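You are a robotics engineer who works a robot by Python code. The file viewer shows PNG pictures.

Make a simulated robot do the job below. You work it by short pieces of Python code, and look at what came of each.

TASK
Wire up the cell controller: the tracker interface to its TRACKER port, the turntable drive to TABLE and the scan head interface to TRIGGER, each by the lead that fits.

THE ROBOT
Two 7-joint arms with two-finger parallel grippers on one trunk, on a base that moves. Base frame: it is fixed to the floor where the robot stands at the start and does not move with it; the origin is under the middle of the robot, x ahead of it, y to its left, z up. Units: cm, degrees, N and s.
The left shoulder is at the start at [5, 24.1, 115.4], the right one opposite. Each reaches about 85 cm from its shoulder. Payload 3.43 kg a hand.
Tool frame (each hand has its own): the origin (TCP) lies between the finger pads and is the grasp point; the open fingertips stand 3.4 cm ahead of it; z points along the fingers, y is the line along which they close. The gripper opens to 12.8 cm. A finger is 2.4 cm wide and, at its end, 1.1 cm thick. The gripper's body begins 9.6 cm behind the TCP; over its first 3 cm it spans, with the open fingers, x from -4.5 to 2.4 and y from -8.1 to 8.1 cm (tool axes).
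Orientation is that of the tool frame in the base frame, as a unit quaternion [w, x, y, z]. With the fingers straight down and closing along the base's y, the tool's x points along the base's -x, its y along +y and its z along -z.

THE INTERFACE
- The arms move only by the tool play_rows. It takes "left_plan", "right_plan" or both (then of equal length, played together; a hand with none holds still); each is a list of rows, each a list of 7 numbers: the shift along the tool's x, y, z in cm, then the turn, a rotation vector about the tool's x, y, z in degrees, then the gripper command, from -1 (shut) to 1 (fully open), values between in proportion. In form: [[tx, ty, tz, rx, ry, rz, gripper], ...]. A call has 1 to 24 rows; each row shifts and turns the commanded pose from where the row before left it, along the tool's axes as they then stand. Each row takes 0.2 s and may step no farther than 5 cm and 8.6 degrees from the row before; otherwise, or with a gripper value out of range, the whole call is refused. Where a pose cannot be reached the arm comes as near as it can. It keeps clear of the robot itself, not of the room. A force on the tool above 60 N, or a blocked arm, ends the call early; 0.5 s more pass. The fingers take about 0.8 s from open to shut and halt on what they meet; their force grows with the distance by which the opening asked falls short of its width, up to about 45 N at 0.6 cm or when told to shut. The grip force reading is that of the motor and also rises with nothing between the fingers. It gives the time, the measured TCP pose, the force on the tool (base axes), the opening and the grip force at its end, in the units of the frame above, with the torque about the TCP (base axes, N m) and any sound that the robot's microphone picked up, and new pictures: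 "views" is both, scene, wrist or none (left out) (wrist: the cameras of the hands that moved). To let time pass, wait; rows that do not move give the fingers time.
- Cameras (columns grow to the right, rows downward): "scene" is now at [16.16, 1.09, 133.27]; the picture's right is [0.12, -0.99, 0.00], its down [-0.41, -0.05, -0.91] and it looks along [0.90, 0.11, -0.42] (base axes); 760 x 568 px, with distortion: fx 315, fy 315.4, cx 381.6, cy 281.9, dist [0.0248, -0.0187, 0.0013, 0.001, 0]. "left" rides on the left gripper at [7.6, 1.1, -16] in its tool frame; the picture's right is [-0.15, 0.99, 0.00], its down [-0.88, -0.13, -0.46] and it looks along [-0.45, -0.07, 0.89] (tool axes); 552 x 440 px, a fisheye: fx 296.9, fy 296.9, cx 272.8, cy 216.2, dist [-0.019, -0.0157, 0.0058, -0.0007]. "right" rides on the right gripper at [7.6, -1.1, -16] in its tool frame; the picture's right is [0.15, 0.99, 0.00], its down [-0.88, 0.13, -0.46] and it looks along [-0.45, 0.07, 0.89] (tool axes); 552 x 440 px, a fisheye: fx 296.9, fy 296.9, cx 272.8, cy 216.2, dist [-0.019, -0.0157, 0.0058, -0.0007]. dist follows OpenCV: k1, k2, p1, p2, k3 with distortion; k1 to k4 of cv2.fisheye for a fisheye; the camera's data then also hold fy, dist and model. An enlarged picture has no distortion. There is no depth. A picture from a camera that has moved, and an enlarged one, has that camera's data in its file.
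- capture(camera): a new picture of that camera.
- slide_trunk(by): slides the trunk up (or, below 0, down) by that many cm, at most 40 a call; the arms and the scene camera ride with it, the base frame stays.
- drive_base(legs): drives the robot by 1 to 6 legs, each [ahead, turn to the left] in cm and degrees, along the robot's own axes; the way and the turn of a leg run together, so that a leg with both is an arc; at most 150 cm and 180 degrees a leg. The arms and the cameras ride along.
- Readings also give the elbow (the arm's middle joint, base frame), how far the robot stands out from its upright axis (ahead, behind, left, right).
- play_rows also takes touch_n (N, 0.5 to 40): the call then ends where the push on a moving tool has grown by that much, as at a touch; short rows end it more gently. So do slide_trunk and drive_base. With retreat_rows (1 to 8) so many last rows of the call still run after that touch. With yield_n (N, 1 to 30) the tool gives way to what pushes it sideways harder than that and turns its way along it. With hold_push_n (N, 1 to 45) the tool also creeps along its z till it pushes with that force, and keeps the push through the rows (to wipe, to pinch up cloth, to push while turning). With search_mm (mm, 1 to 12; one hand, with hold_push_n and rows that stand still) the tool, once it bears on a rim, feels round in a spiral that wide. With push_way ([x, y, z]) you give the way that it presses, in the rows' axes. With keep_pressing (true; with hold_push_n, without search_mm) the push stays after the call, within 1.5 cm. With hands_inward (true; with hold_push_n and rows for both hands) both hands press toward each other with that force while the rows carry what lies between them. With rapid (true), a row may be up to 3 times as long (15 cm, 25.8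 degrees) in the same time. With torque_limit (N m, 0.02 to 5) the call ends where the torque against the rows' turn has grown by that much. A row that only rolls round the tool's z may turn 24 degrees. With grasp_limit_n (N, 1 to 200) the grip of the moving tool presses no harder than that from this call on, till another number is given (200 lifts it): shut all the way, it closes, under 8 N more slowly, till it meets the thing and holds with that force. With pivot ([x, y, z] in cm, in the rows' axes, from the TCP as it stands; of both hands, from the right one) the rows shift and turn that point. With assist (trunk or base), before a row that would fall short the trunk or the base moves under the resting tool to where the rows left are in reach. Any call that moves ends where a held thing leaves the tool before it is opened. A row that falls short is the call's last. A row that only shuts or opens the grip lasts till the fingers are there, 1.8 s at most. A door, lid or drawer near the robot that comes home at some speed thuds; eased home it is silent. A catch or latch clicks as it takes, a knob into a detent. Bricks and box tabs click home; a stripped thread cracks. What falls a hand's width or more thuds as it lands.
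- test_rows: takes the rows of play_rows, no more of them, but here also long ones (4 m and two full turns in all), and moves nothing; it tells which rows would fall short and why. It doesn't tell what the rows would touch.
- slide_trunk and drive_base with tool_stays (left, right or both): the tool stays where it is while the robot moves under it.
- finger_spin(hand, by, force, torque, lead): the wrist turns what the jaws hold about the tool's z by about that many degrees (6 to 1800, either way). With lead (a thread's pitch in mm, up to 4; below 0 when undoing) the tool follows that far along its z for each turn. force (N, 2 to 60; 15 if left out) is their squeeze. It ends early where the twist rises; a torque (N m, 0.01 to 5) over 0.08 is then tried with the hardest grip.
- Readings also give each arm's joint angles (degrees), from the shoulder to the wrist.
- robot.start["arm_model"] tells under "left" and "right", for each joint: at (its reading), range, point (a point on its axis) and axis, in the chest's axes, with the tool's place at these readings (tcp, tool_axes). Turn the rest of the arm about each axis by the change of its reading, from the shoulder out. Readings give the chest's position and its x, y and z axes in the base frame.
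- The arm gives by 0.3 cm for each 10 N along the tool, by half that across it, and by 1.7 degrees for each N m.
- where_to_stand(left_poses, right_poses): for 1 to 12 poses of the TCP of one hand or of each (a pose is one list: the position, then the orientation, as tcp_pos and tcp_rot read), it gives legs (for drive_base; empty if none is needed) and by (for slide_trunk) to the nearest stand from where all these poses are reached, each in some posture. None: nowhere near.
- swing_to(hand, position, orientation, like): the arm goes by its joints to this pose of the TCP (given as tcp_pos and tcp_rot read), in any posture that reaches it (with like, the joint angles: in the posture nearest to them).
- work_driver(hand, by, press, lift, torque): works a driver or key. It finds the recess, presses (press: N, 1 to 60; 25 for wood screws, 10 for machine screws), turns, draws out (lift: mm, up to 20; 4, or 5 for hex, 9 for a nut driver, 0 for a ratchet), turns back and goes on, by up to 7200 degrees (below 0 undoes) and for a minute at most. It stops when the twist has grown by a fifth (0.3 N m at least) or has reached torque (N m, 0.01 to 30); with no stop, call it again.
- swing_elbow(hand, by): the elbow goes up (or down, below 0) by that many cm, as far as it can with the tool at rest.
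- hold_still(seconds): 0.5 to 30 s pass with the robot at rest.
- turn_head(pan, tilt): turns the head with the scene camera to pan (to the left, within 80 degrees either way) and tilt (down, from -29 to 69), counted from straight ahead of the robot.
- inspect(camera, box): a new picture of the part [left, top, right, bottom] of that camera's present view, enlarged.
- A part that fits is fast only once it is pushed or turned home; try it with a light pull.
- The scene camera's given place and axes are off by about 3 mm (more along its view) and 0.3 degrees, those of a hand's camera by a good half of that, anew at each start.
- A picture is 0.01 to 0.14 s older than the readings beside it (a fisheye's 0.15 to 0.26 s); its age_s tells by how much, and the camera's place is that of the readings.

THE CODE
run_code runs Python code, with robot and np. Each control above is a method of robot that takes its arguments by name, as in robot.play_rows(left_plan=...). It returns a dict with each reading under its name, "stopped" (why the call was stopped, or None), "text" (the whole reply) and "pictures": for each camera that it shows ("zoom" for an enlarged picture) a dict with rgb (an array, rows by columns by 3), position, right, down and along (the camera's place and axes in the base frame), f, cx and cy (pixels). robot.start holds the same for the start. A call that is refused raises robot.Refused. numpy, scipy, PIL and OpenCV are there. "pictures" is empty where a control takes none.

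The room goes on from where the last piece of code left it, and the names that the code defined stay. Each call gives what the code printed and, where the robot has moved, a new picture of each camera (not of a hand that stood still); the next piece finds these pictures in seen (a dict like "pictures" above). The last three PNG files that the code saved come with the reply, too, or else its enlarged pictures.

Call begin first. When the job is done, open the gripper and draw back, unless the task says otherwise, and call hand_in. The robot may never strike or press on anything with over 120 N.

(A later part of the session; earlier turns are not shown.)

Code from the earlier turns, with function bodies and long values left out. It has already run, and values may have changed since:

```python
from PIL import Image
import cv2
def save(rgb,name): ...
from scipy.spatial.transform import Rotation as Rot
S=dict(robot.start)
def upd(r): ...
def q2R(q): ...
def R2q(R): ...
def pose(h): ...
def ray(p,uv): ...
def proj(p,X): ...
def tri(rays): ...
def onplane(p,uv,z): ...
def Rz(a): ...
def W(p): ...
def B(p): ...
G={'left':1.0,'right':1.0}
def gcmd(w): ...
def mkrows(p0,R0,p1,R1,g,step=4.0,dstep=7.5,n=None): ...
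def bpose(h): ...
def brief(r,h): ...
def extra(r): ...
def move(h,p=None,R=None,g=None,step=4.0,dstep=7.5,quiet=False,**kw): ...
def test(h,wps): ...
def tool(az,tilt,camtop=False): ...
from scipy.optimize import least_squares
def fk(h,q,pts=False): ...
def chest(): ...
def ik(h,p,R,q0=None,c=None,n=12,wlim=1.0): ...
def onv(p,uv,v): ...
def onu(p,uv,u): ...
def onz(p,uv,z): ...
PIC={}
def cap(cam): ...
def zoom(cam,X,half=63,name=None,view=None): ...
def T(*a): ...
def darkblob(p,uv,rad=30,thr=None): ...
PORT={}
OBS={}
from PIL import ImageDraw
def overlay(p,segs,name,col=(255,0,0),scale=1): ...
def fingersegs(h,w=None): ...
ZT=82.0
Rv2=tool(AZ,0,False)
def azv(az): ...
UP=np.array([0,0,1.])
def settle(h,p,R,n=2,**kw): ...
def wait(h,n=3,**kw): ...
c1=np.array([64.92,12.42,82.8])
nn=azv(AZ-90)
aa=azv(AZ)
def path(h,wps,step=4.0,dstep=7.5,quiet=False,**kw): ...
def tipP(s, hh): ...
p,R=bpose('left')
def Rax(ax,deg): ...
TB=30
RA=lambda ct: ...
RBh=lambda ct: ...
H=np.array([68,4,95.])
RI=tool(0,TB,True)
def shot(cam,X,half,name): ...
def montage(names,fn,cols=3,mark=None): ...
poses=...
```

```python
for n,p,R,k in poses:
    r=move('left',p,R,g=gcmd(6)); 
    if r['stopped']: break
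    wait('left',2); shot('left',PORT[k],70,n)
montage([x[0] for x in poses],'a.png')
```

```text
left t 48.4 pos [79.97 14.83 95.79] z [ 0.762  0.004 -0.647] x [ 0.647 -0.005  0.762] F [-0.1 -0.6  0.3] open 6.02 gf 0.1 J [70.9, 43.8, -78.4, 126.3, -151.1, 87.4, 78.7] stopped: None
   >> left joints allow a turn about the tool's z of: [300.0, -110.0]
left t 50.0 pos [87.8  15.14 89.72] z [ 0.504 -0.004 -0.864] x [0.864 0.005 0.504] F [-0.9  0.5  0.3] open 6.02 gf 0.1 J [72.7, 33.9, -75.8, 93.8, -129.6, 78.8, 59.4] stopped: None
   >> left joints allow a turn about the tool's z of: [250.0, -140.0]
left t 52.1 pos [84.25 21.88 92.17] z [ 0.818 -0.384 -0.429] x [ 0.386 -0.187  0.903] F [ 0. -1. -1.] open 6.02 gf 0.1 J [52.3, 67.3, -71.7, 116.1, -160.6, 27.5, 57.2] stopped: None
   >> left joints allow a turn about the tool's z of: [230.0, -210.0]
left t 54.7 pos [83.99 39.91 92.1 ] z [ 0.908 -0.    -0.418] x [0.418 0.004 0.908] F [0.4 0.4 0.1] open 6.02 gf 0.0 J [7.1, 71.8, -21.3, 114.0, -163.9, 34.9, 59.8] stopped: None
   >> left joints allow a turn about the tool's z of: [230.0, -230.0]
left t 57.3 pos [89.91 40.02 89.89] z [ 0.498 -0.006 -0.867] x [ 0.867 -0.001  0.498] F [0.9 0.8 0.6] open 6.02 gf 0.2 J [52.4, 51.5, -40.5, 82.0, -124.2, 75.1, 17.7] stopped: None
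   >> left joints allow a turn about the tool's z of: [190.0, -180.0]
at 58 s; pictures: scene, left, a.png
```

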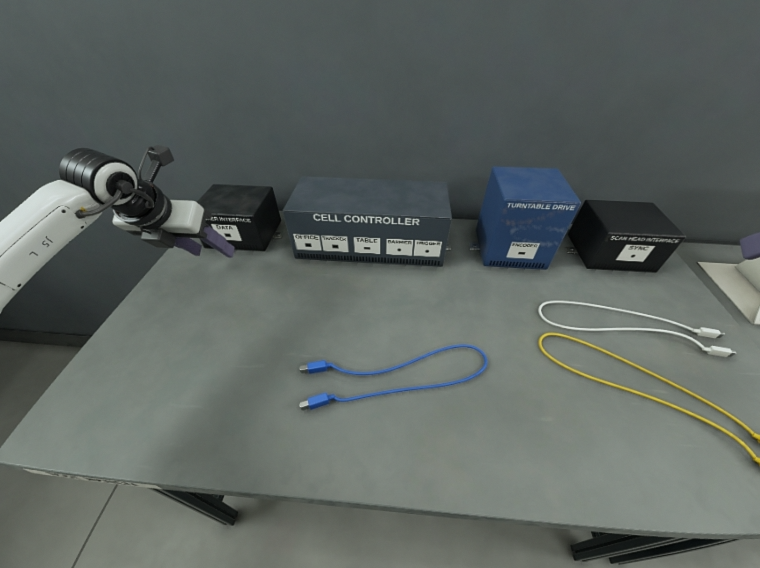

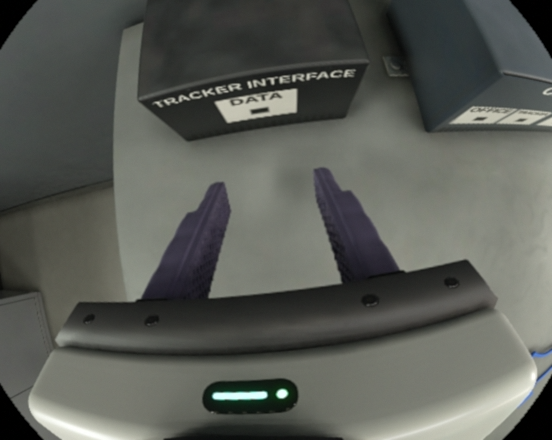

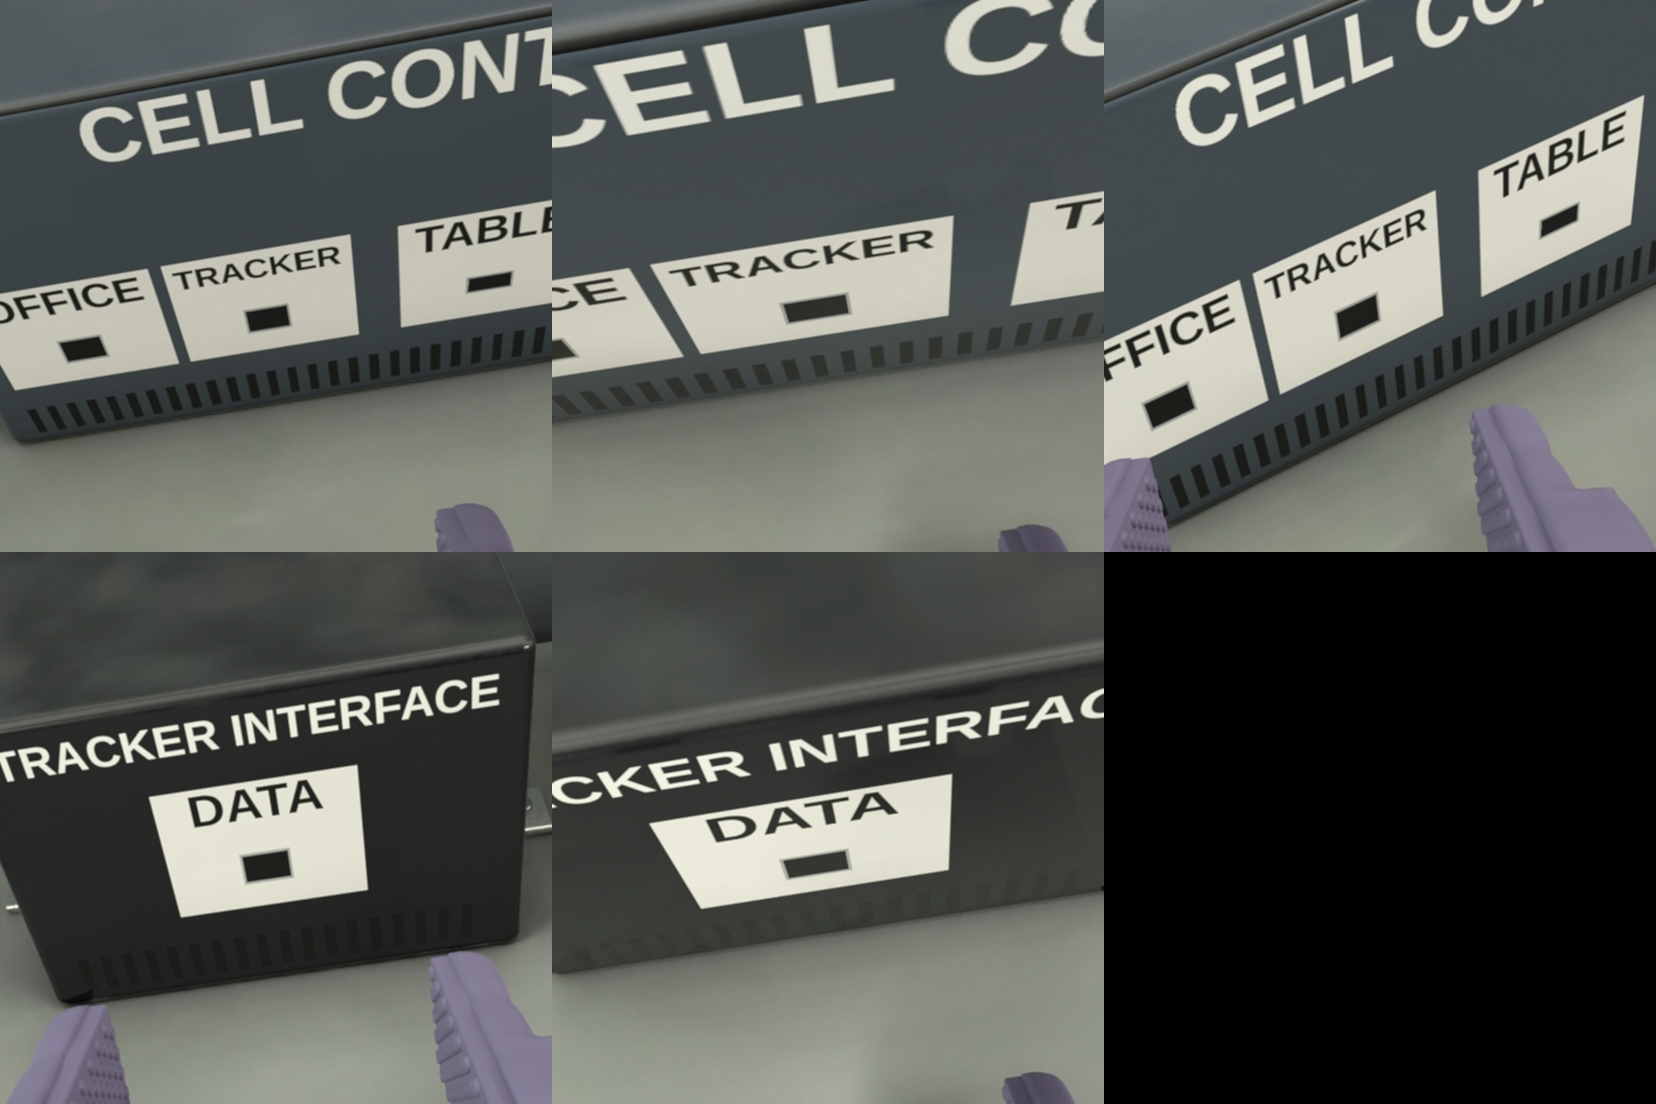

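```python
r=move('left',[78,36,100],RI)
posesR=[('d1',[85,-47,93],tool(0,25),'SYNC'),('d2',[84,-38,95],tool(-20,10),'SYNC'),('d3',[85,-25,92],tool(0,30),'ENCODER'),('d4',[82,-10,93],tool(25,30),'TRIGGER'),('d5',[80,5,93],tool(50,35),'TRACKER')]
t=test('right',[(p,R) for n,p,R,k in posesR])
if 'every row' in t['text']:
  for n,p,R,k in posesR:
    r=move('right',p,R,g=gcmd(6)); 
    if r['stopped']: break
    wait('right',2); shot('right',PORT[k],70,n)
  montage([x[0] for x in posesR],'a.png')
```

```text
left t 59.3 pos [ 78.26  36.14 100.08] z [ 0.498 -0.001 -0.867] x [ 0.867 -0.005  0.498] F [ 0.4  0.5 -0.3] open 6.02 gf 0.1 J [51.2, 66.7, -33.0, 114.6, -113.8, 90.5, 35.3] stopped: None
   >> left joints allow a turn about the tool's z of: [210.0, -150.0]
every row is in reach
right t 60.9 pos [ 84.98 -47.32  93.1 ] z [ 0.424  0.004 -0.906] x [-0.906 -0.001 -0.424] F [ 0.3 -0.2  1. ] open 5.98 gf 0.1 J [86.3, 68.4, -87.1, 82.0, 82.8, -64.9, 14.6] stopped: None
   >> right joints allow a turn about the tool's z of: [150.0, -180.0]
right t 62.8 pos [ 84.22 -37.9   94.99] z [ 0.162 -0.062 -0.985] x [-0.924  0.341 -0.173] F [-1.2 -0.9 -0.4] open 5.98 gf 0.1 J [95.3, 52.4, -92.6, 78.6, 85.7, -85.4, 46.2] stopped: None
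   >> right joints allow a turn about the tool's z of: [120.0, -210.0]
right t 64.8 pos [ 85.   -24.67  91.67] z [ 0.502 -0.004 -0.865] x [-0.865 -0.003 -0.502] F [ 0.4 -0.5 -0.3] open 5.98 gf 0.0 J [88.2, 50.8, -93.1, 103.2, 62.6, -68.6, 57.9] stopped: None
   >> right joints allow a turn about the tool's z of: [120.0, -240.0]
right t 66.7 pos [ 81.84 -10.11  93.09] z [ 0.453  0.215 -0.865] x [-0.785 -0.364 -0.502] F [-0.4 -0.3  0.4] open 5.98 gf 0.1 J [88.2, 38.4, -91.4, 106.1, 66.4, -66.4, 47.4] stopped: None
   >> right joints allow a turn about the tool's z of: [130.0, -230.0]
right t 68.4 pos [79.49  4.83 93.12] z [ 0.366  0.435 -0.822] x [-0.531 -0.628 -0.569] F [ 0.5 -0.2 -0.1] open 5.98 gf 0.1 J [86.7, 21.5, -91.3, 97.8, 69.3, -57.4, 31.6] stopped: None
   >> right joints allow a turn about the tool's z of: [190.0, -210.0]
at 69 s; pictures: scene, right, left, a.png
```

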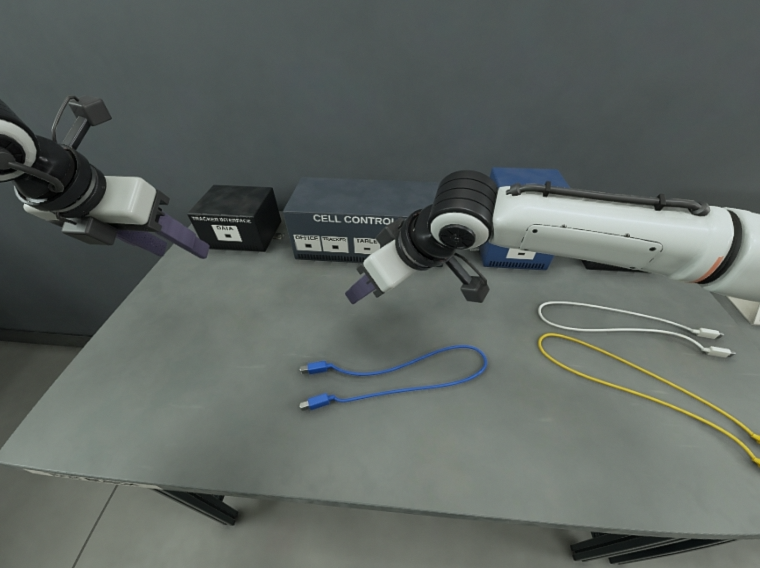

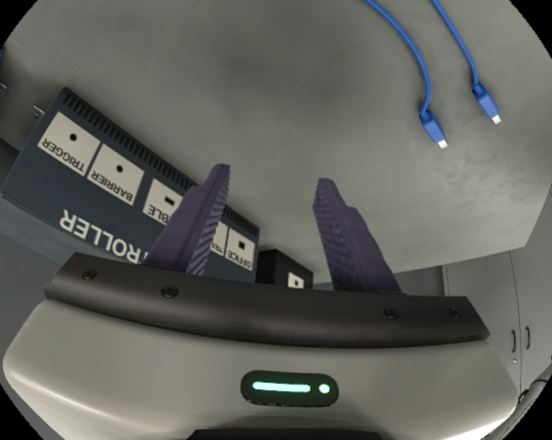

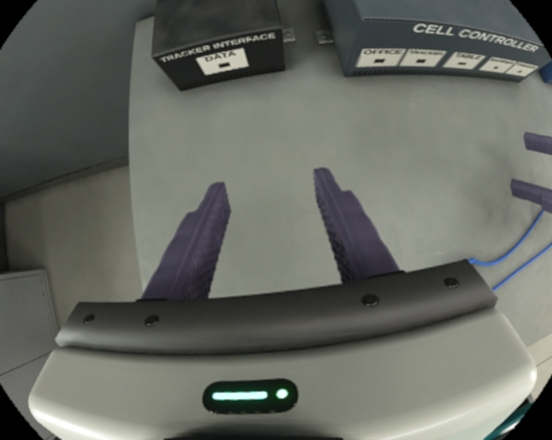

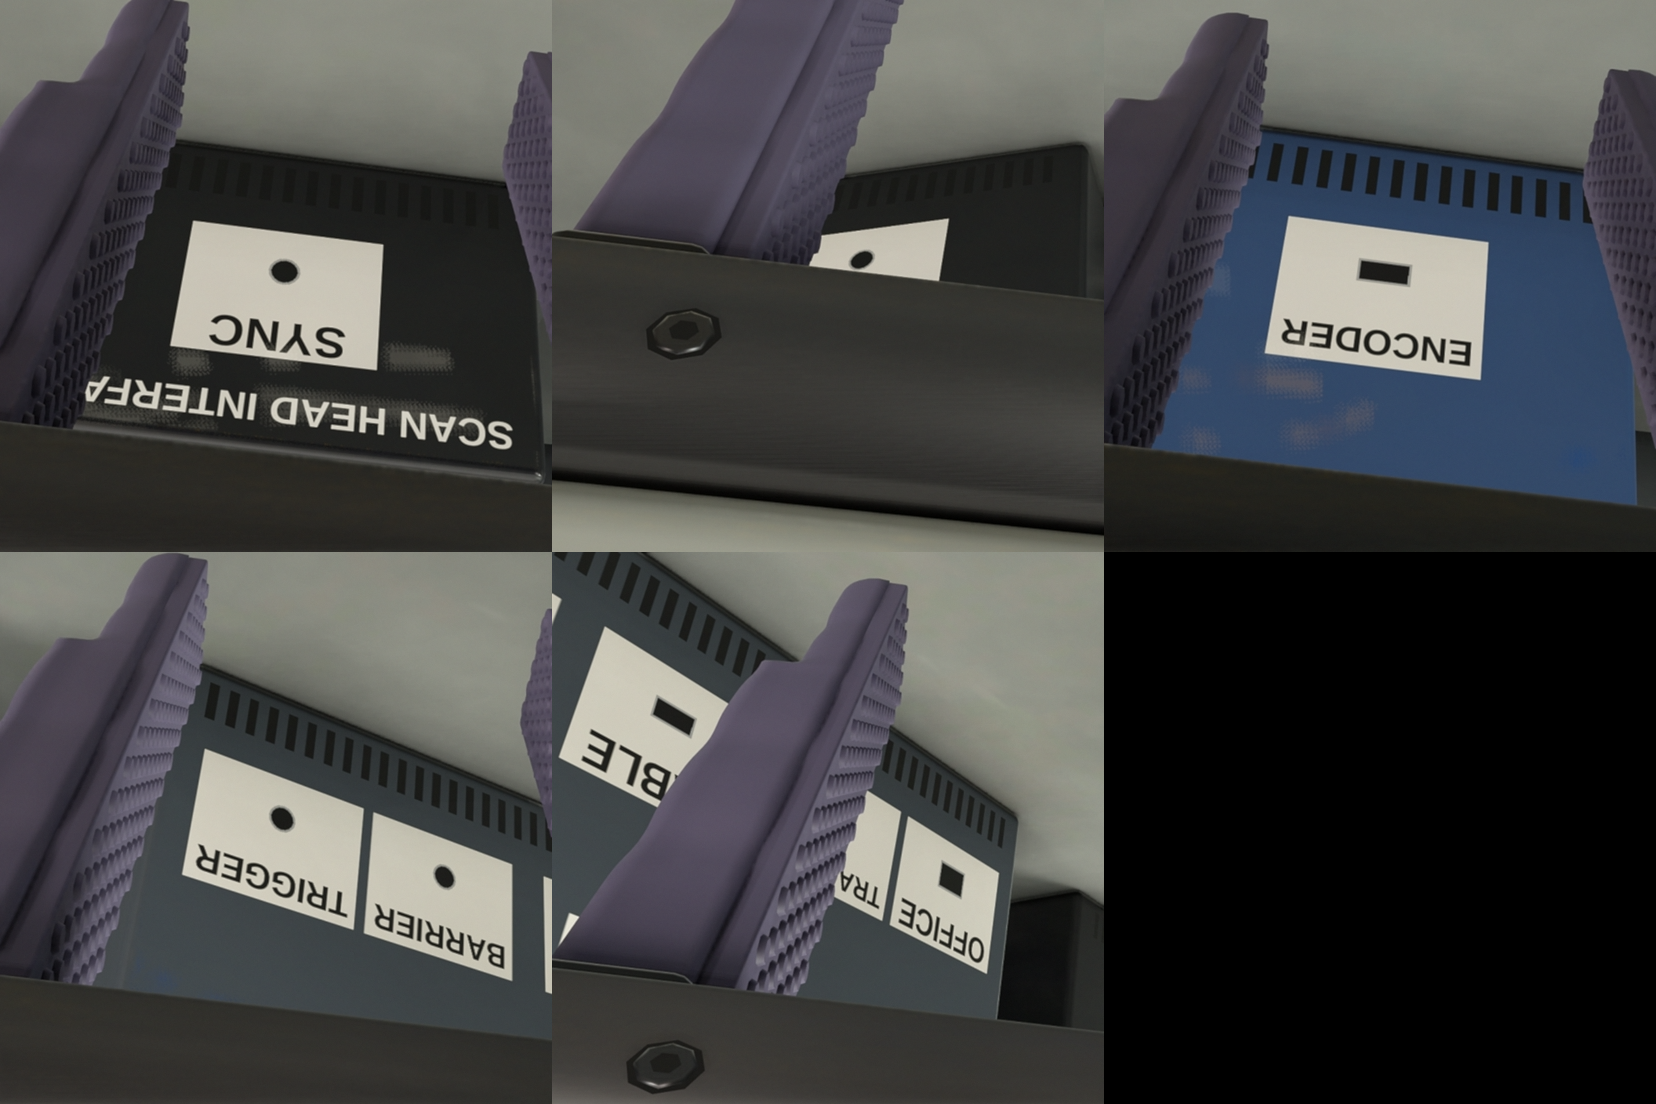

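```python
PORT['OFFICE']=np.array([95.65,21.1,86.9]);PORT['BARRIER']=np.array([95.7,1.1,86.85])
shot('right',[95.7,-2,86.8],60,'d6'); shot('left',PORT['DATA'],60,'c6'); shot('left',[95.7,15,86.8],70,'c7')
for h in('left','right'):
    p,R=bpose(h); z=shot(h,p+R@np.array([0,0,3]),75,'tip_'+h); z['tcp']=(p,R,S[h+'_opening'])
montage(['d6','c6','c7'],'a.png')
save(cv2.resize(np.asarray(PIC['tip_left']['rgb']).astype(np.uint8),None,fx=2,fy=2,interpolation=cv2.INTER_CUBIC)[200:900],'b.png')
save(cv2.resize(np.asarray(PIC['tip_right']['rgb']).astype(np.uint8),None,fx=2,fy=2,interpolation=cv2.INTER_CUBIC)[200:900],'c.png')
```

```text
at 69 s; pictures: a.png, b.png, c.png
```

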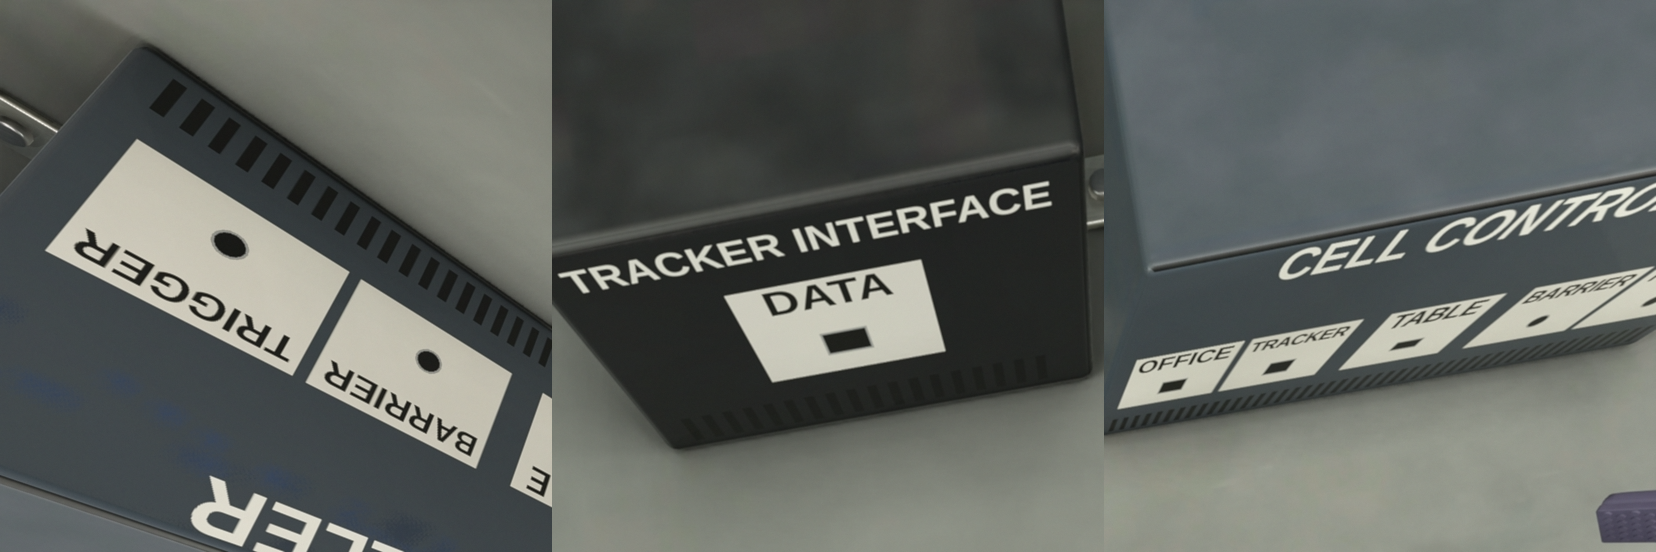

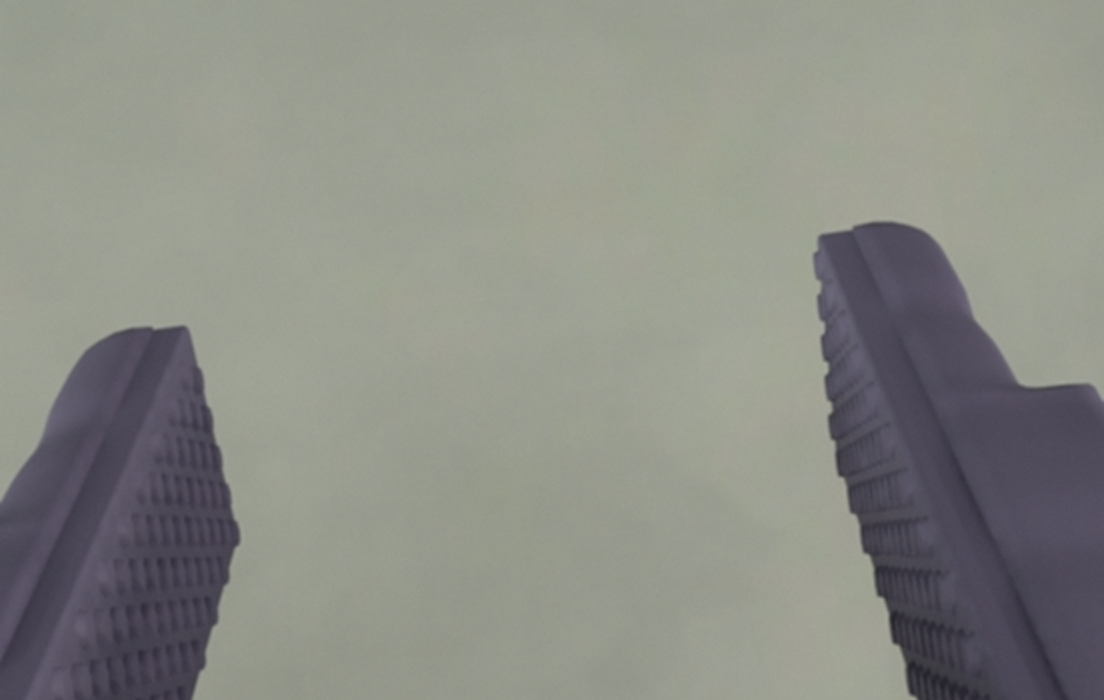

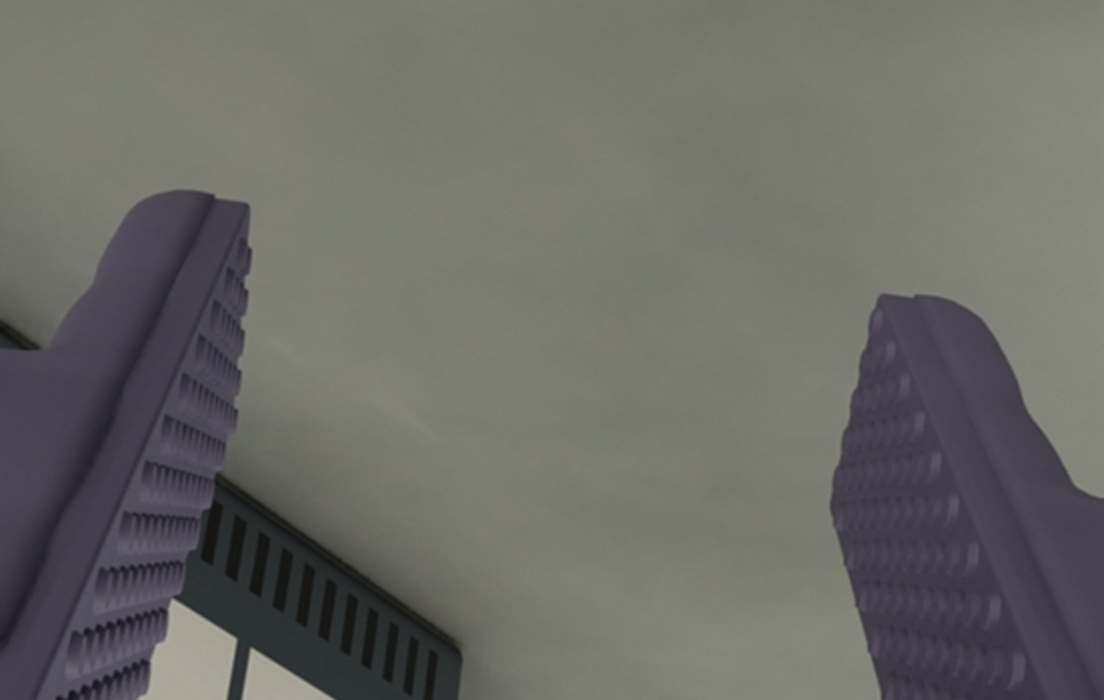

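```python
OB=[]
for k,oo in OBS.items():
    for n,uv in oo: OB.append(('scene',n,k,np.array(uv)))
def add(cam,n,k,uv):
    c,st=darkblob(PIC[n],uv,rad=40); 
    if st[4]>3500: print('bad blob',n,k,st); return
    OB.append((cam,n,k,c))
add('scene','f_ctl','OFFICE',(105,300));add('scene','f_ctl','BARRIER',(523,300));add('scene','n_ctl1','OFFICE',(150,310));add('scene','n_ctl1','BARRIER',(704,310));add('scene','n_ctl2','BARRIER',(377,310))
for n,k,uv in [('c1','TRACKER',(268,318)),('c1','OFFICE',(84,349)),('c1','TABLE',(490,281)),('c2','TRACKER',(264,308)),('c3','TRACKER',(254,316)),('c3','OFFICE',(65,406)),('c3','TABLE',(456,220)),('c4','DATA',(267,314)),('c5','DATA',(264,312)),('c6','DATA',(295,340)),('c7','OFFICE',(68,385)),('c7','TRACKER',(173,366)),('c7','TABLE',(302,345)),('c7','BARRIER',(433,321))]: add('left',n,k,uv)
for n,k,uv in [('d1','SYNC',(285,271)),('d2','SYNC',(309,259)),('d3','ENCODER',(280,272)),('d4','TRIGGER',(282,266)),('d4','BARRIER',(444,325)),('d5','TABLE',(122,164)),('d5','OFFICE',(399,328)),('d6','TRIGGER',(230,244)),('d6','BARRIER',(428,361))]: add('right',n,k,uv)
TIPOBS=[('left',-1,((186+.5)/2-.5,(326+200.5)/2-.5)),('left',1,((820+.5)/2-.5,(235+200.5)/2-.5)),('right',-1,((248+.5)/2-.5,(204+200.5)/2-.5)),('right',1,((881+.5)/2-.5,(294+200.5)/2-.5))]
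CAL={c:np.zeros(6) for c in('scene','left','right')}
def corr(p,cam,c=None):
    c=CAL[cam] if c is None else c
    A=np.stack([p['right'],p['down'],p['along']],1); A2=A@Rot.from_rotvec(np.radians(c[3:])).as_matrix()
    q=dict(p); q['position']=np.array(p['position'])+A@c[:3]; q['right'],q['down'],q['along']=A2.T; return q
names=list(PORT)
def resid(x,show=False):
    cal={'scene':x[0:6],'left':x[6:12],'right':x[12:18]}; tp=x[18:21]; X=x[21:].reshape(-1,3); out=[]
    for cam,n,k,uv in OB:
        p=corr(PIC[n],cam,cal[cam]); Xk=W(X[names.index(k)]); d=np.linalg.norm(Xk-p['position'])
        e=(proj(p,Xk)-uv)*d/p['f']; out+=list(e/0.04)
        if show: print(cam,n,k,e.round(3))
    for h,s,uv in TIPOBS:
        p=corr(PIC['tip_'+h],h,cal[h]); t,R,w=p['tcp']; e=(proj(p,W(t+R@np.array([tp[0],s*(w/2+tp[1]),tp[2]])))-uv)*20/p['f']; out+=list(e/0.02)
        if show: print('tip',h,s,e.round(3))
    out+=list(cal['scene']/[.3,.3,.5,.3,.3,.3])+list(cal['left']/[.17,.17,.25,.17,.17,.17])+list(cal['right']/[.17,.17,.25,.17,.17,.17])+list((tp-[1.15,0.1,3.4])/[.1,.1,.05])
    return np.array(out)
x0=np.r_[np.zeros(18),1.15,.1,3.4,np.array([PORT[k] for k in names]).ravel()]
o=least_squares(resid,x0); resid(o.x,True)
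print(o.x[:18].reshape(3,6),o.x[18:21])
for k,X in zip(names,o.x[21:].reshape(-1,3)): print(k,X.round(2))
```

```text
scene f_data DATA [0.02  0.003]
scene n_data DATA [-0.037 -0.025]
scene f_ctl TRACKER [0.022 0.005]
scene n_ctl1 TRACKER [-0.006  0.005]
scene f_ctl TABLE [ 0.013 -0.016]
scene n_ctl1 TABLE [0.003 0.009]
scene n_ctl2 TABLE [ 0.001 -0.002]
scene f_ctl TRIGGER [0.002 0.004]
scene n_ctl2 TRIGGER [-0.002  0.023]
scene f_right ENCODER [ 0.006 -0.004]
scene n_enc ENCODER [ 0.007 -0.027]
scene f_right SYNC [-0.013  0.007]
scene n_sync SYNC [-0.021 -0.013]
scene f_ctl OFFICE [0.009 0.012]
scene f_ctl BARRIER [ 0.018 -0.016]
scene n_ctl1 OFFICE [-0.021  0.018]
scene n_ctl1 BARRIER [-0.001  0.018]
scene n_ctl2 BARRIER [0.009 0.003]
left c1 TRACKER [ 0.005 -0.052]
left c1 OFFICE [ 0.006 -0.055]
left c1 TABLE [-0.008 -0.023]
left c2 TRACKER [-0.009  0.073]
left c3 TRACKER [0.018 0.019]
left c3 OFFICE [0.019 0.008]
left c3 TABLE [0.023 0.052]
left c4 DATA [-0.025  0.056]
left c5 DATA [0.006 0.012]
left c6 DATA [ 0.036 -0.043]
left c7 OFFICE [ 0.   -0.02]
left c7 TRACKER [-0.019 -0.039]
left c7 TABLE [ 0.002 -0.021]
left c7 BARRIER [-0.01  0.02]
right d1 SYNC [-0.001  0.048]
right d2 SYNC [-0.051 -0.051]
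right d3 ENCODER [ 0.018 -0.031]
right d4 TRIGGER [-0.015  0.01 ]
right d4 BARRIER [-0.03   0.026]
right d5 TABLE [0.021 0.005]
right d5 OFFICE [ 0.044 -0.018]
right d6 TRIGGER [-0.     0.011]
right d6 BARRIER [0.003 0.024]
tip left -1 [ 0.007 -0.006]
tip left 1 [-0.012  0.012]
tip right -1 [-0.009 -0.002]
tip right 1 [ 0.013 -0.006]
[[ 0.02  -0.002  0.6   -0.063 -0.016 -0.175]
 [ 0.301 -0.102  0.293  0.671  0.101  0.058]
 [-0.02  -0.025  0.155  0.013  0.067 -0.011]] [1.073 0.09  3.397]
DATA [97.82 40.   86.53]
TRACKER [95.94 15.07 86.5 ]
TABLE [95.93  8.08 86.52]
TRIGGER [95.92 -4.86 86.54]
ENCODER [ 97.14 -24.82  86.48]
SYNC [ 98.25 -47.76  86.45]
OFFICE [95.9  21.06 86.5 ]
BARRIER [95.91  1.1  86.55]
at 69 s; pictures: none, as the robot has not moved
```

```python
CAL={'scene':o.x[0:6].copy(),'left':o.x[6:12].copy(),'right':o.x[12:18].copy()}
for k,X in zip(names,o.x[21:].reshape(-1,3)): PORT[k]=X.copy()
def shot(cam,X,half,name):
    p=corr(zoom(cam,X,half),cam); PIC[name]=p; p['cam']=cam; p['poses']={h:bpose(h)+(S[h+'_opening'],) for h in('left','right')}; return p
def plugR(az,edge=True):
    a=azv(az)
    m=UP if edge else np.cross(UP,a)
    return np.stack([a,m,np.cross(a,m)],1)     # columns: a (axis), m (wide), n (thin)
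DIM={'blue':dict(L=3.0,m=1.6,n=1.2,nl=1.3,nm=1.17,nn=0.8),'white':dict(L=3.0,m=1.6,n=0.85,nl=1.2,nm=1.2,nn=0.45)}
def boxsegs(c,R,a0,a1,m,n):
    P=lambda a,i,j:c+R@np.array([a,i*m/2,j*n/2])
    ring=[(1,1),(1,-1),(-1,-1),(-1,1),(1,1)]
    return [[P(a,i,j) for i,j in ring] for a in(a0,a1)]+[[P(a0,i,j),P(a1,i,j)] for i,j in ring[:4]]
def plugsegs(c,R,kind):
    d=DIM[kind]; return boxsegs(c,R,-d['L']/2,d['L']/2,d['m'],d['n'])+boxsegs(c,R,d['L']/2,d['L']/2+d['nl'],d['nm'],d['nn'])
def ovl(names,segs,fn,scale=1.5):
    ims=[]
    for n in names:
        p=PIC[n]; im=Image.fromarray(np.asarray(p['rgb']).astype(np.uint8)); im=im.resize((int(im.width*scale),int(im.height*scale)),Image.BICUBIC); d=ImageDraw.Draw(im)
        for s in (segs(p) if callable(segs) else segs):
            uv=(proj(p,np.array([W(x) for x in s]))+0.5)*scale-0.5; d.line([tuple(x) for x in uv],fill=(255,0,0),width=1)
        ims.append(im)
    M=Image.new('RGB',(sum(i.width for i in ims),max(i.height for i in ims))); x=0
    for i in ims: M.paste(i,(x,0)); x+=i.width
    M.save(fn)
c2=np.array([68.75,13.45,82.8])
shot('scene',c2,40,'s1')
Rp=tool(105,0,False)
test('right',[([69,13,91],Rp),([68.5,14.5,85.6],Rp)])
r=move('right',[68.4,14.5,90],Rp,g=gcmd(3.2)); wait('right',2)
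shot('right',c2,46,'s2')
ovl(['s1','s2'],plugsegs(c2,plugR(105.3),'blue'),'a.png')
```

```text
every row is in reach
right t 71.1 pos [68.78 14.89 89.98] z [-0.006 -0.005 -1.   ] x [ 0.256 -0.967  0.004] F [ 0.   0.6 -0.3] open 3.2 gf 0.2 J [90.4, -15.4, -95.1, 65.0, 92.8, -85.7, -24.9] stopped: None
   >> right joints allow a turn about the tool's z of: [190.0, -140.0]
at 72 s; pictures: scene, right, a.png
```

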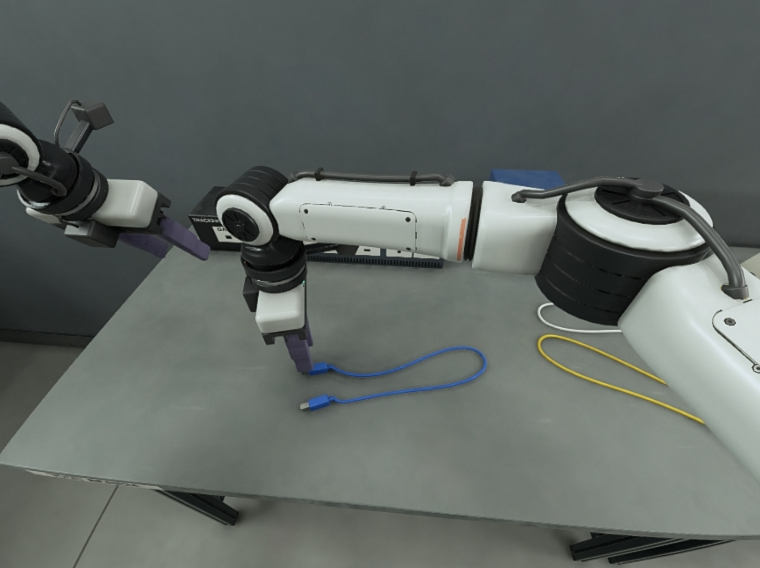

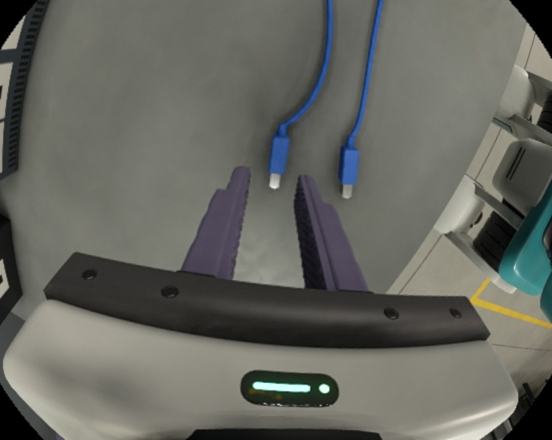

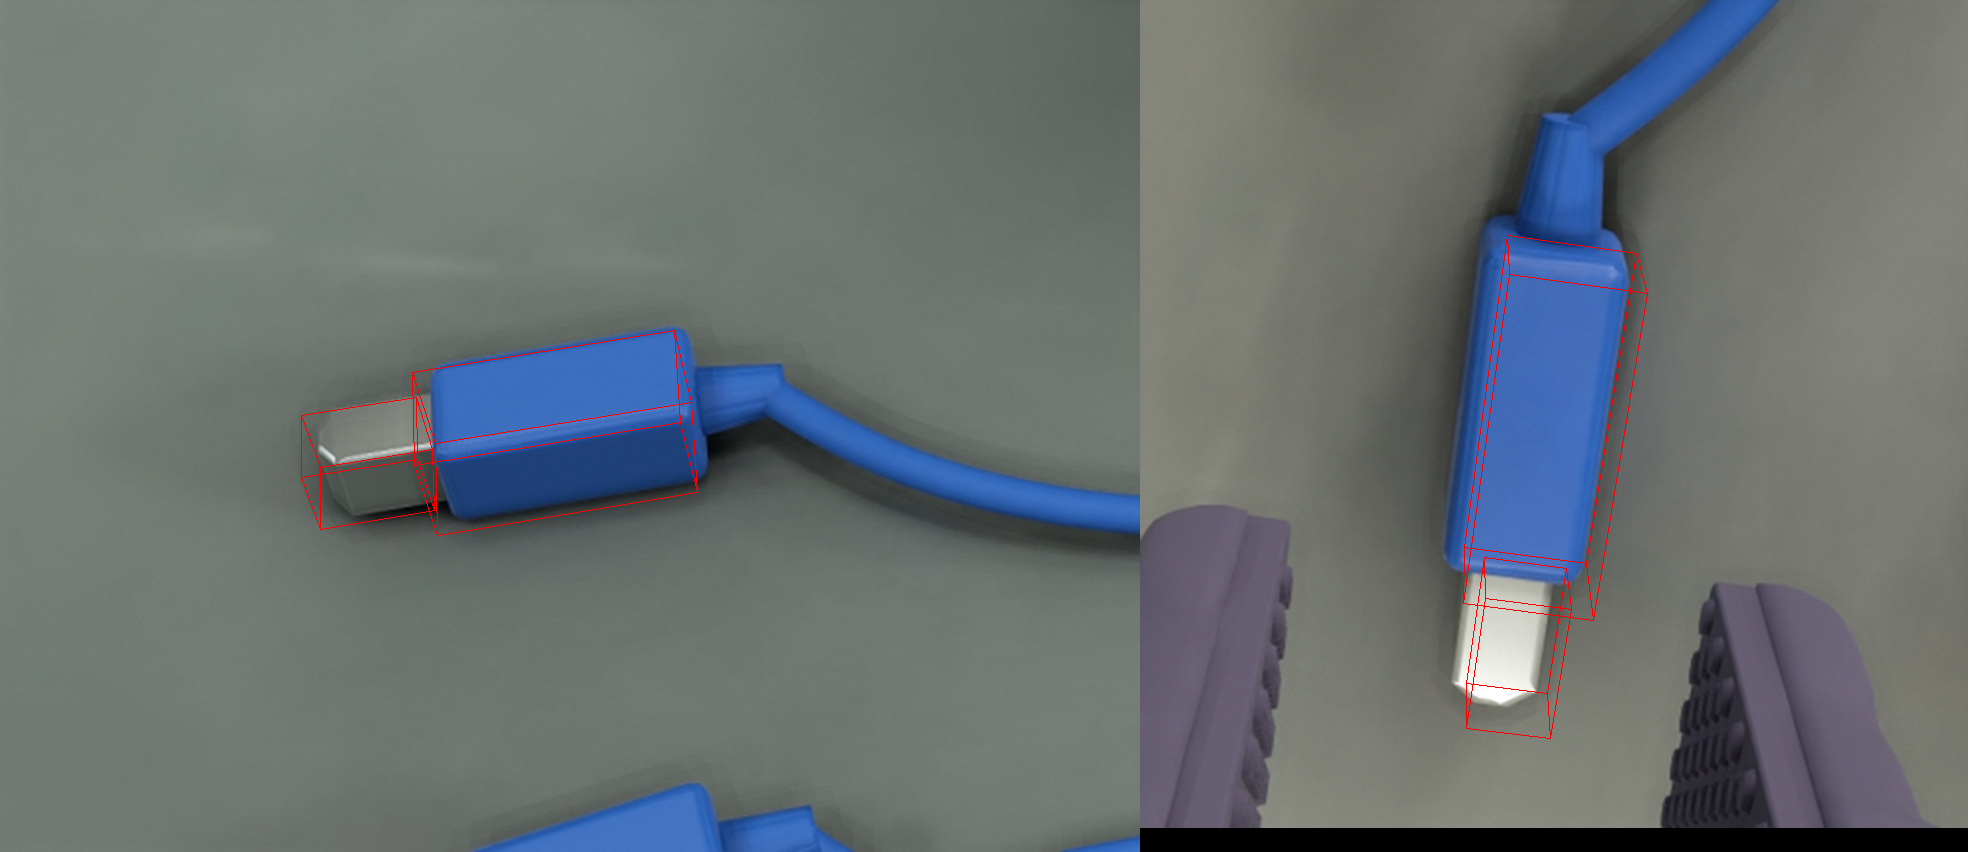

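```python
DIM['blue'].update(n=1.3,nn=0.85)
c2=np.array([68.96,13.28,82.8]); az=105.3
Rp=tool(az,0,False)
tp=c2+1.45*azv(az)
settle('right',np.r_[tp[:2],87.8],Rp)
r=move('right',np.r_[tp[:2],85.7],Rp,step=0.5,touch_n=5)
settle('right',np.r_[tp[:2],85.7],Rp,touch_n=5)
G['right']=-1
r=wait('right',1,grasp_limit_n=30); r=wait('right',3); brief(r,'right'); extra(r)
def inhand(h,c,R):
    p,Rh=bpose(h); return Rh.T@(c-p),Rh.T@R
def plugworld(h,ih):
    p,Rh=bpose(h); return p+Rh@ih[0],Rh@ih[1]
IHA=inhand('right',c2,plugR(az)); print(IHA)
p,R=bpose('right'); r=move('right',p+[0,0,5],R,step=1); wait('right',2)
c,Rq=plugworld('right',IHA)
shot('scene',c,45,'s1'); shot('right',c,46,'s2'); ovl(['s1','s2'],plugsegs(c,Rq,'blue'),'a.png')
```

```text
settled right [68.68 14.56 87.87] err [ 0.1  -0.12  0.07] [-0.02 -0.32 -0.09]
right t 74.0 pos [68.71 14.54 85.69] z [-0.003 -0.003 -1.   ] x [ 0.263 -0.965  0.002] F [-0.7 -0.1 -0.1] open 3.2 gf 0.1 J [85.8, -15.2, -98.0, 64.8, 89.5, -82.2, -25.2] stopped: None
   >> right joints allow a turn about the tool's z of: [190.0, -140.0]
settled right [68.73 14.69 85.71] err [0.15 0.02 0.01] [ 0.43  0.38 -0.09]
right t 77.3 pos [68.69 14.69 85.7 ] z [ 0.003  0.008 -1.   ] x [ 0.265 -0.964 -0.007] F [-0.5 -0.  -0.8] open 1.2 gf 25.5 J [85.8, -14.8, -97.8, 65.7, 89.0, -81.7, -24.7] stopped: None
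   >> left_mean force: [-0.12, -0.03, 0.22]
   >> right_mean force: [-0.26, 0.29, -0.27]
   >> right joints allow a turn about the tool's z of: [200.0, -140.0]
(array([1.454, 0.125, 2.889]), array([[-1.   , -0.007,  0.001],
       [-0.001, -0.005, -1.   ],
       [ 0.007, -1.   ,  0.005]]))
right t 78.8 pos [68.6  14.67 90.72] z [ 0.005  0.007 -1.   ] x [ 0.261 -0.965 -0.005] F [-0.2 -0.  -0.5] open 1.2 gf 25.2 J [90.5, -14.0, -93.5, 67.4, 91.6, -86.4, -24.2] stopped: None
   >> right joints allow a turn about the tool's z of: [200.0, -140.0]
at 79 s; pictures: scene, right, a.png
```

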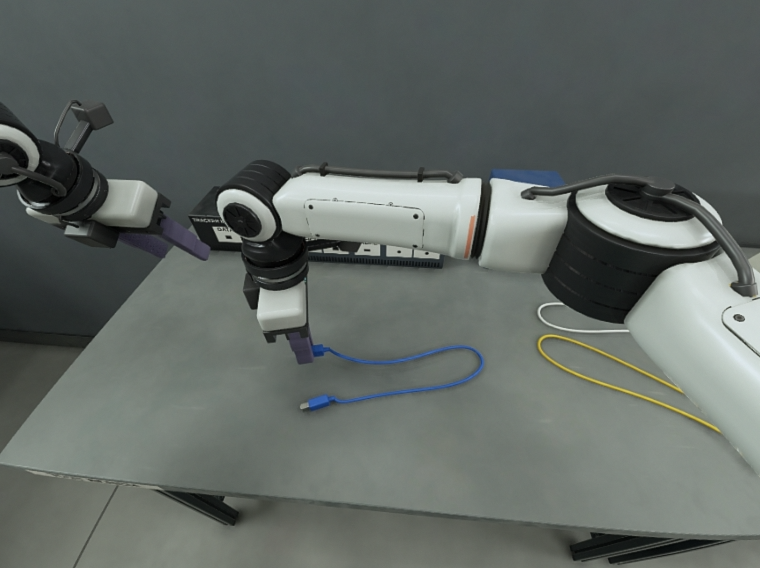

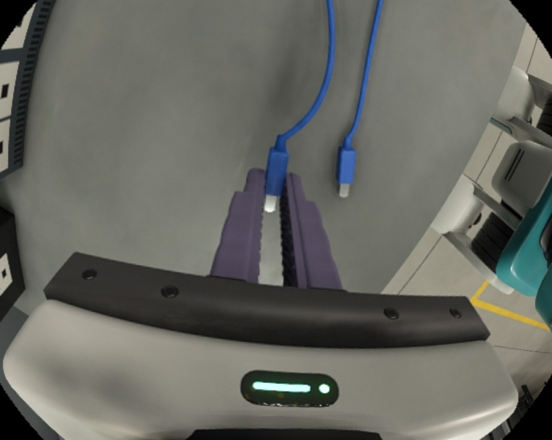

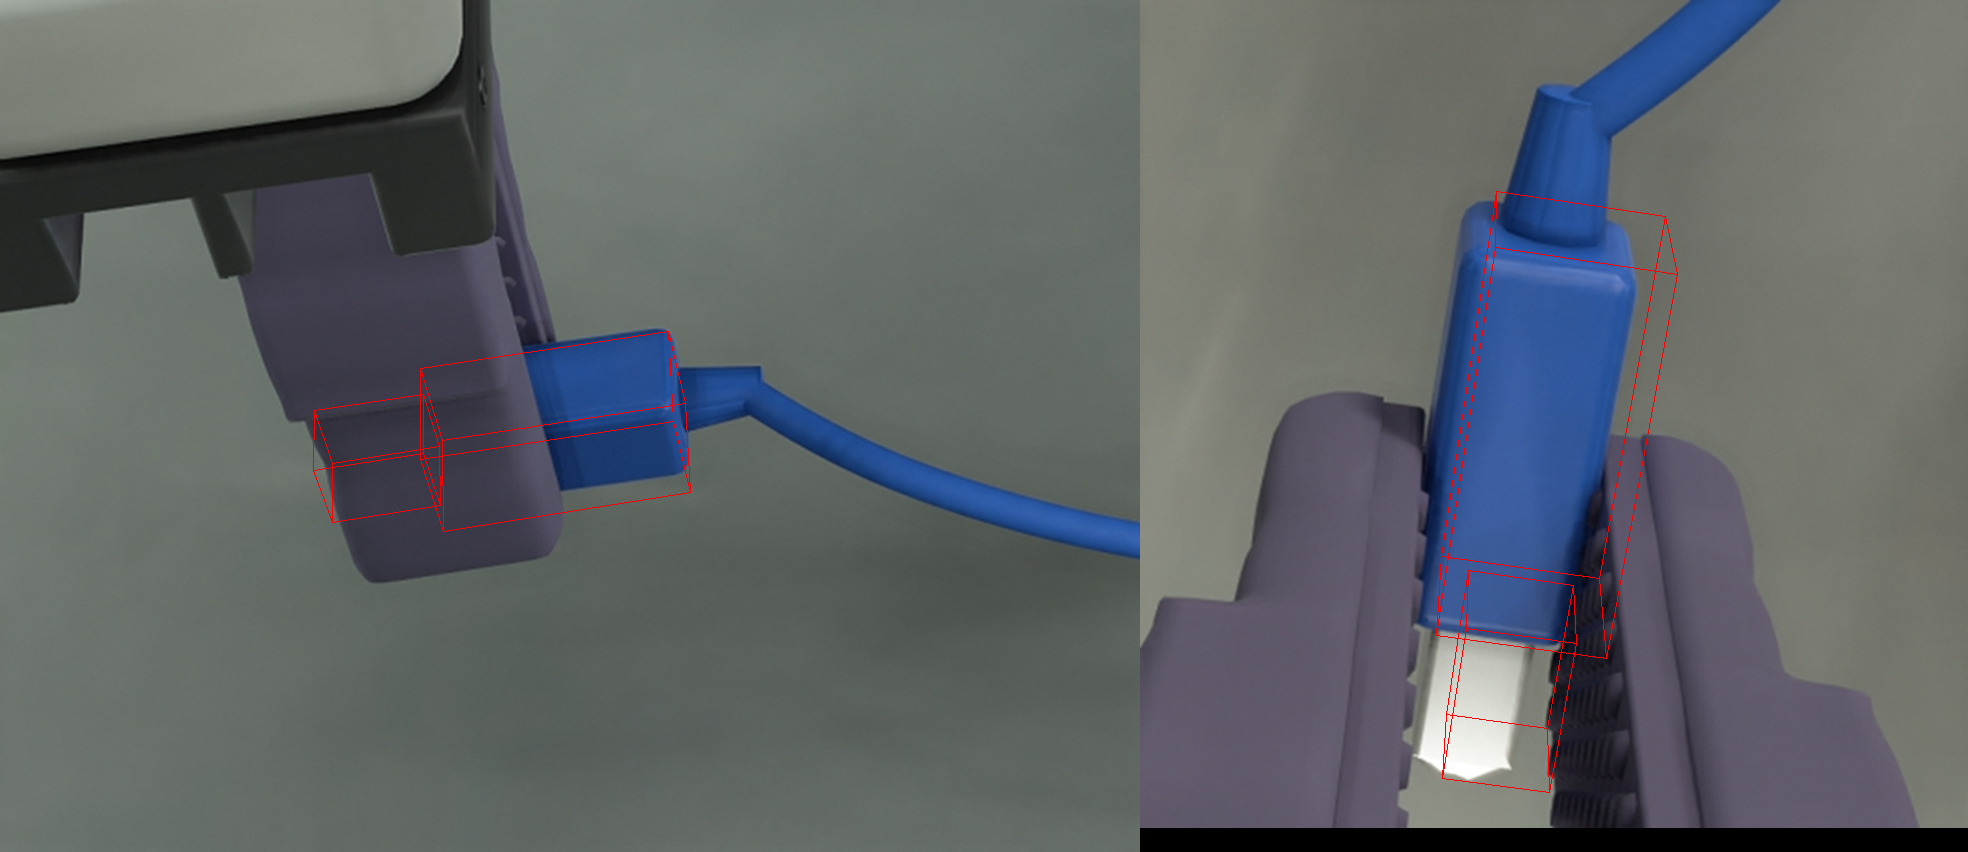

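```python
DIM['blue'].update(n=1.22,nn=0.8)
IHA=(np.array([1.45,-0.05,2.89]),np.array([[-1,0,0],[0,0,-1],[0,-1,0.]]))
def handfor(ih,c,Rq):
    Rh=Rq@ih[1].T; return c-Rh@ih[0],Rh
RFIN=np.stack([[1,0,0],[0,-1,0],[0,0,-1.]],1)
def IHB_nom(af,upf,tb=TB):
    Rt=tool(0,tb,True); tcp=np.array([af,0,upf])-Rt@np.array([1.15,0,3.4])
    return Rt.T@(-tcp),Rt.T@RFIN
IHB=IHB_nom(0.38,-0.1); print(IHB)
H=np.array([78,8,94.]); RH=Rax([1,0,0],45)@plugR(0)
pA,RA_=handfor(IHA,H,RH); pB,RB_=handfor(IHB,H,RH)
print(pA,RA_[:,2],pB,RB_[:,2])
mid=handfor(IHA,np.array([72,11,93.]),Rax(azv(55),20)@plugR(55))
t=test('right',[mid,(pA,RA_)])
t2=test('left',[(pB-6*RB_[:,2],RB_)])
if 'every row' in t['text'] and 'every row' in t2['text']:
    r=path('right',[mid,(pA,RA_)],step=2.5,dstep=6); settle('right',pA,RA_)
    r=move('left',pB-6*RB_[:,2],RB_,g=gcmd(3.2)); settle('left',pB-6*RB_[:,2],RB_)
    r=upd(robot.turn_head(pan=10,tilt=45))
    c,Rq=plugworld('right',IHA)
    shot('scene',c,45,'s1'); shot('right',c,46,'s2'); shot('left',c,46,'s3'); ovl(['s1','s2','s3'],plugsegs(c,Rq,'blue'),'a.png',1.0)
    test('left',[(pB,RB_)])
```

```text
(array([0.871, 0.   , 3.123]), array([[ 0.866,  0.   , -0.5  ],
       [ 0.   ,  1.   ,  0.   ],
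       [ 0.5  ,  0.   ,  0.866]]))
[79.45   5.992 96.079] [ 0.     0.707 -0.707] [75.684  9.605 95.605] [ 0.5   -0.612 -0.612]
every row is in reach
left hand would fall short: row 1 (row 1: the arm would meet the other arm; short by 6.1 cm and 12.0 degrees; the last pose is in reach with the trunk moved by 5.0 cm; with assist the robot looks for a place from which the rows are in reach)
at 79 s; pictures: scene
```

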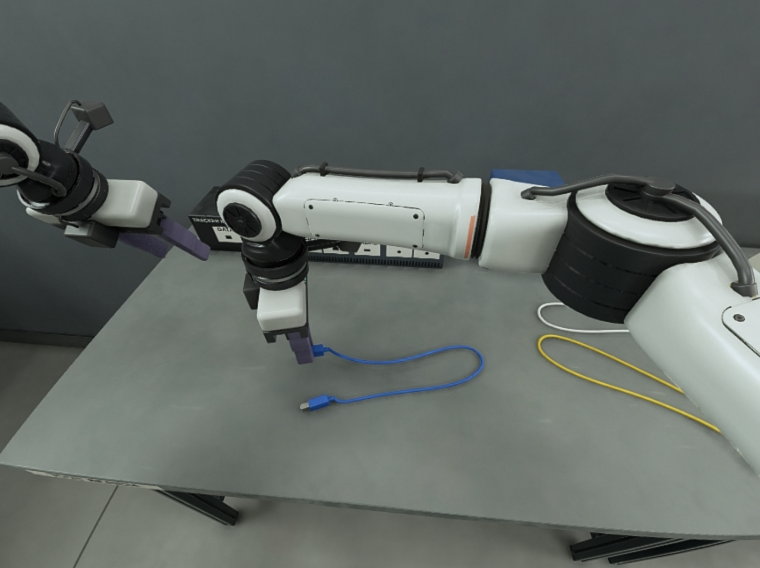

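```python
r=path('right',[mid,(pA,RA_)],step=2.5,dstep=6); settle('right',pA,RA_)
t2=test('left',[(pB-6*RB_[:,2],RB_)])
if 'every row' in t2['text']:
    r=move('left',pB-6*RB_[:,2],RB_,g=gcmd(3.2)); settle('left',pB-6*RB_[:,2],RB_)
    r=upd(robot.turn_head(pan=10,tilt=45))
    c,Rq=plugworld('right',IHA)
    shot('scene',c,45,'s1'); shot('right',c,46,'s2'); shot('left',c,46,'s3'); ovl(['s1','s2','s3'],plugsegs(c,Rq,'blue'),'a.png',1.0)
    test('left',[(pB-2*RB_[:,2],RB_),(pB-1*RB_[:,2],RB_),(pB,RB_)])
```

```text
right t 83.9 pos [79.34  6.08 95.99] z [-0.007  0.71  -0.704] x [-1.    -0.004  0.006] F [ 0.1 -0.4 -0.4] open 1.2 gf 24.9 J [78.5, 22.5, -78.9, 80.0, 106.8, -58.5, 48.4] stopped: None
   >> right joints allow a turn about the tool's z of: [150.0, -220.0]
settled right [79.61  6.03 95.96] err [ 0.16  0.04 -0.12] [-0.21 -0.26 -0.2 ]
every row is in reach
left t 86.8 pos [72.87 13.21 99.26] z [ 0.502 -0.611 -0.613] x [0.865 0.356 0.354] F [ 0.7 -0.8  0.4] open 3.21 gf 0.1 J [32.7, 55.1, -26.3, 131.6, -110.2, 64.8, 68.5] stopped: None
   >> left joints allow a turn about the tool's z of: [250.0, -130.0]
settled left [72.64 13.39 99.4 ] err [-0.04  0.11  0.12] [ 0.14 -0.02  0.19]
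every row is in reach
at 89 s; pictures: scene, right, left, a.png
```

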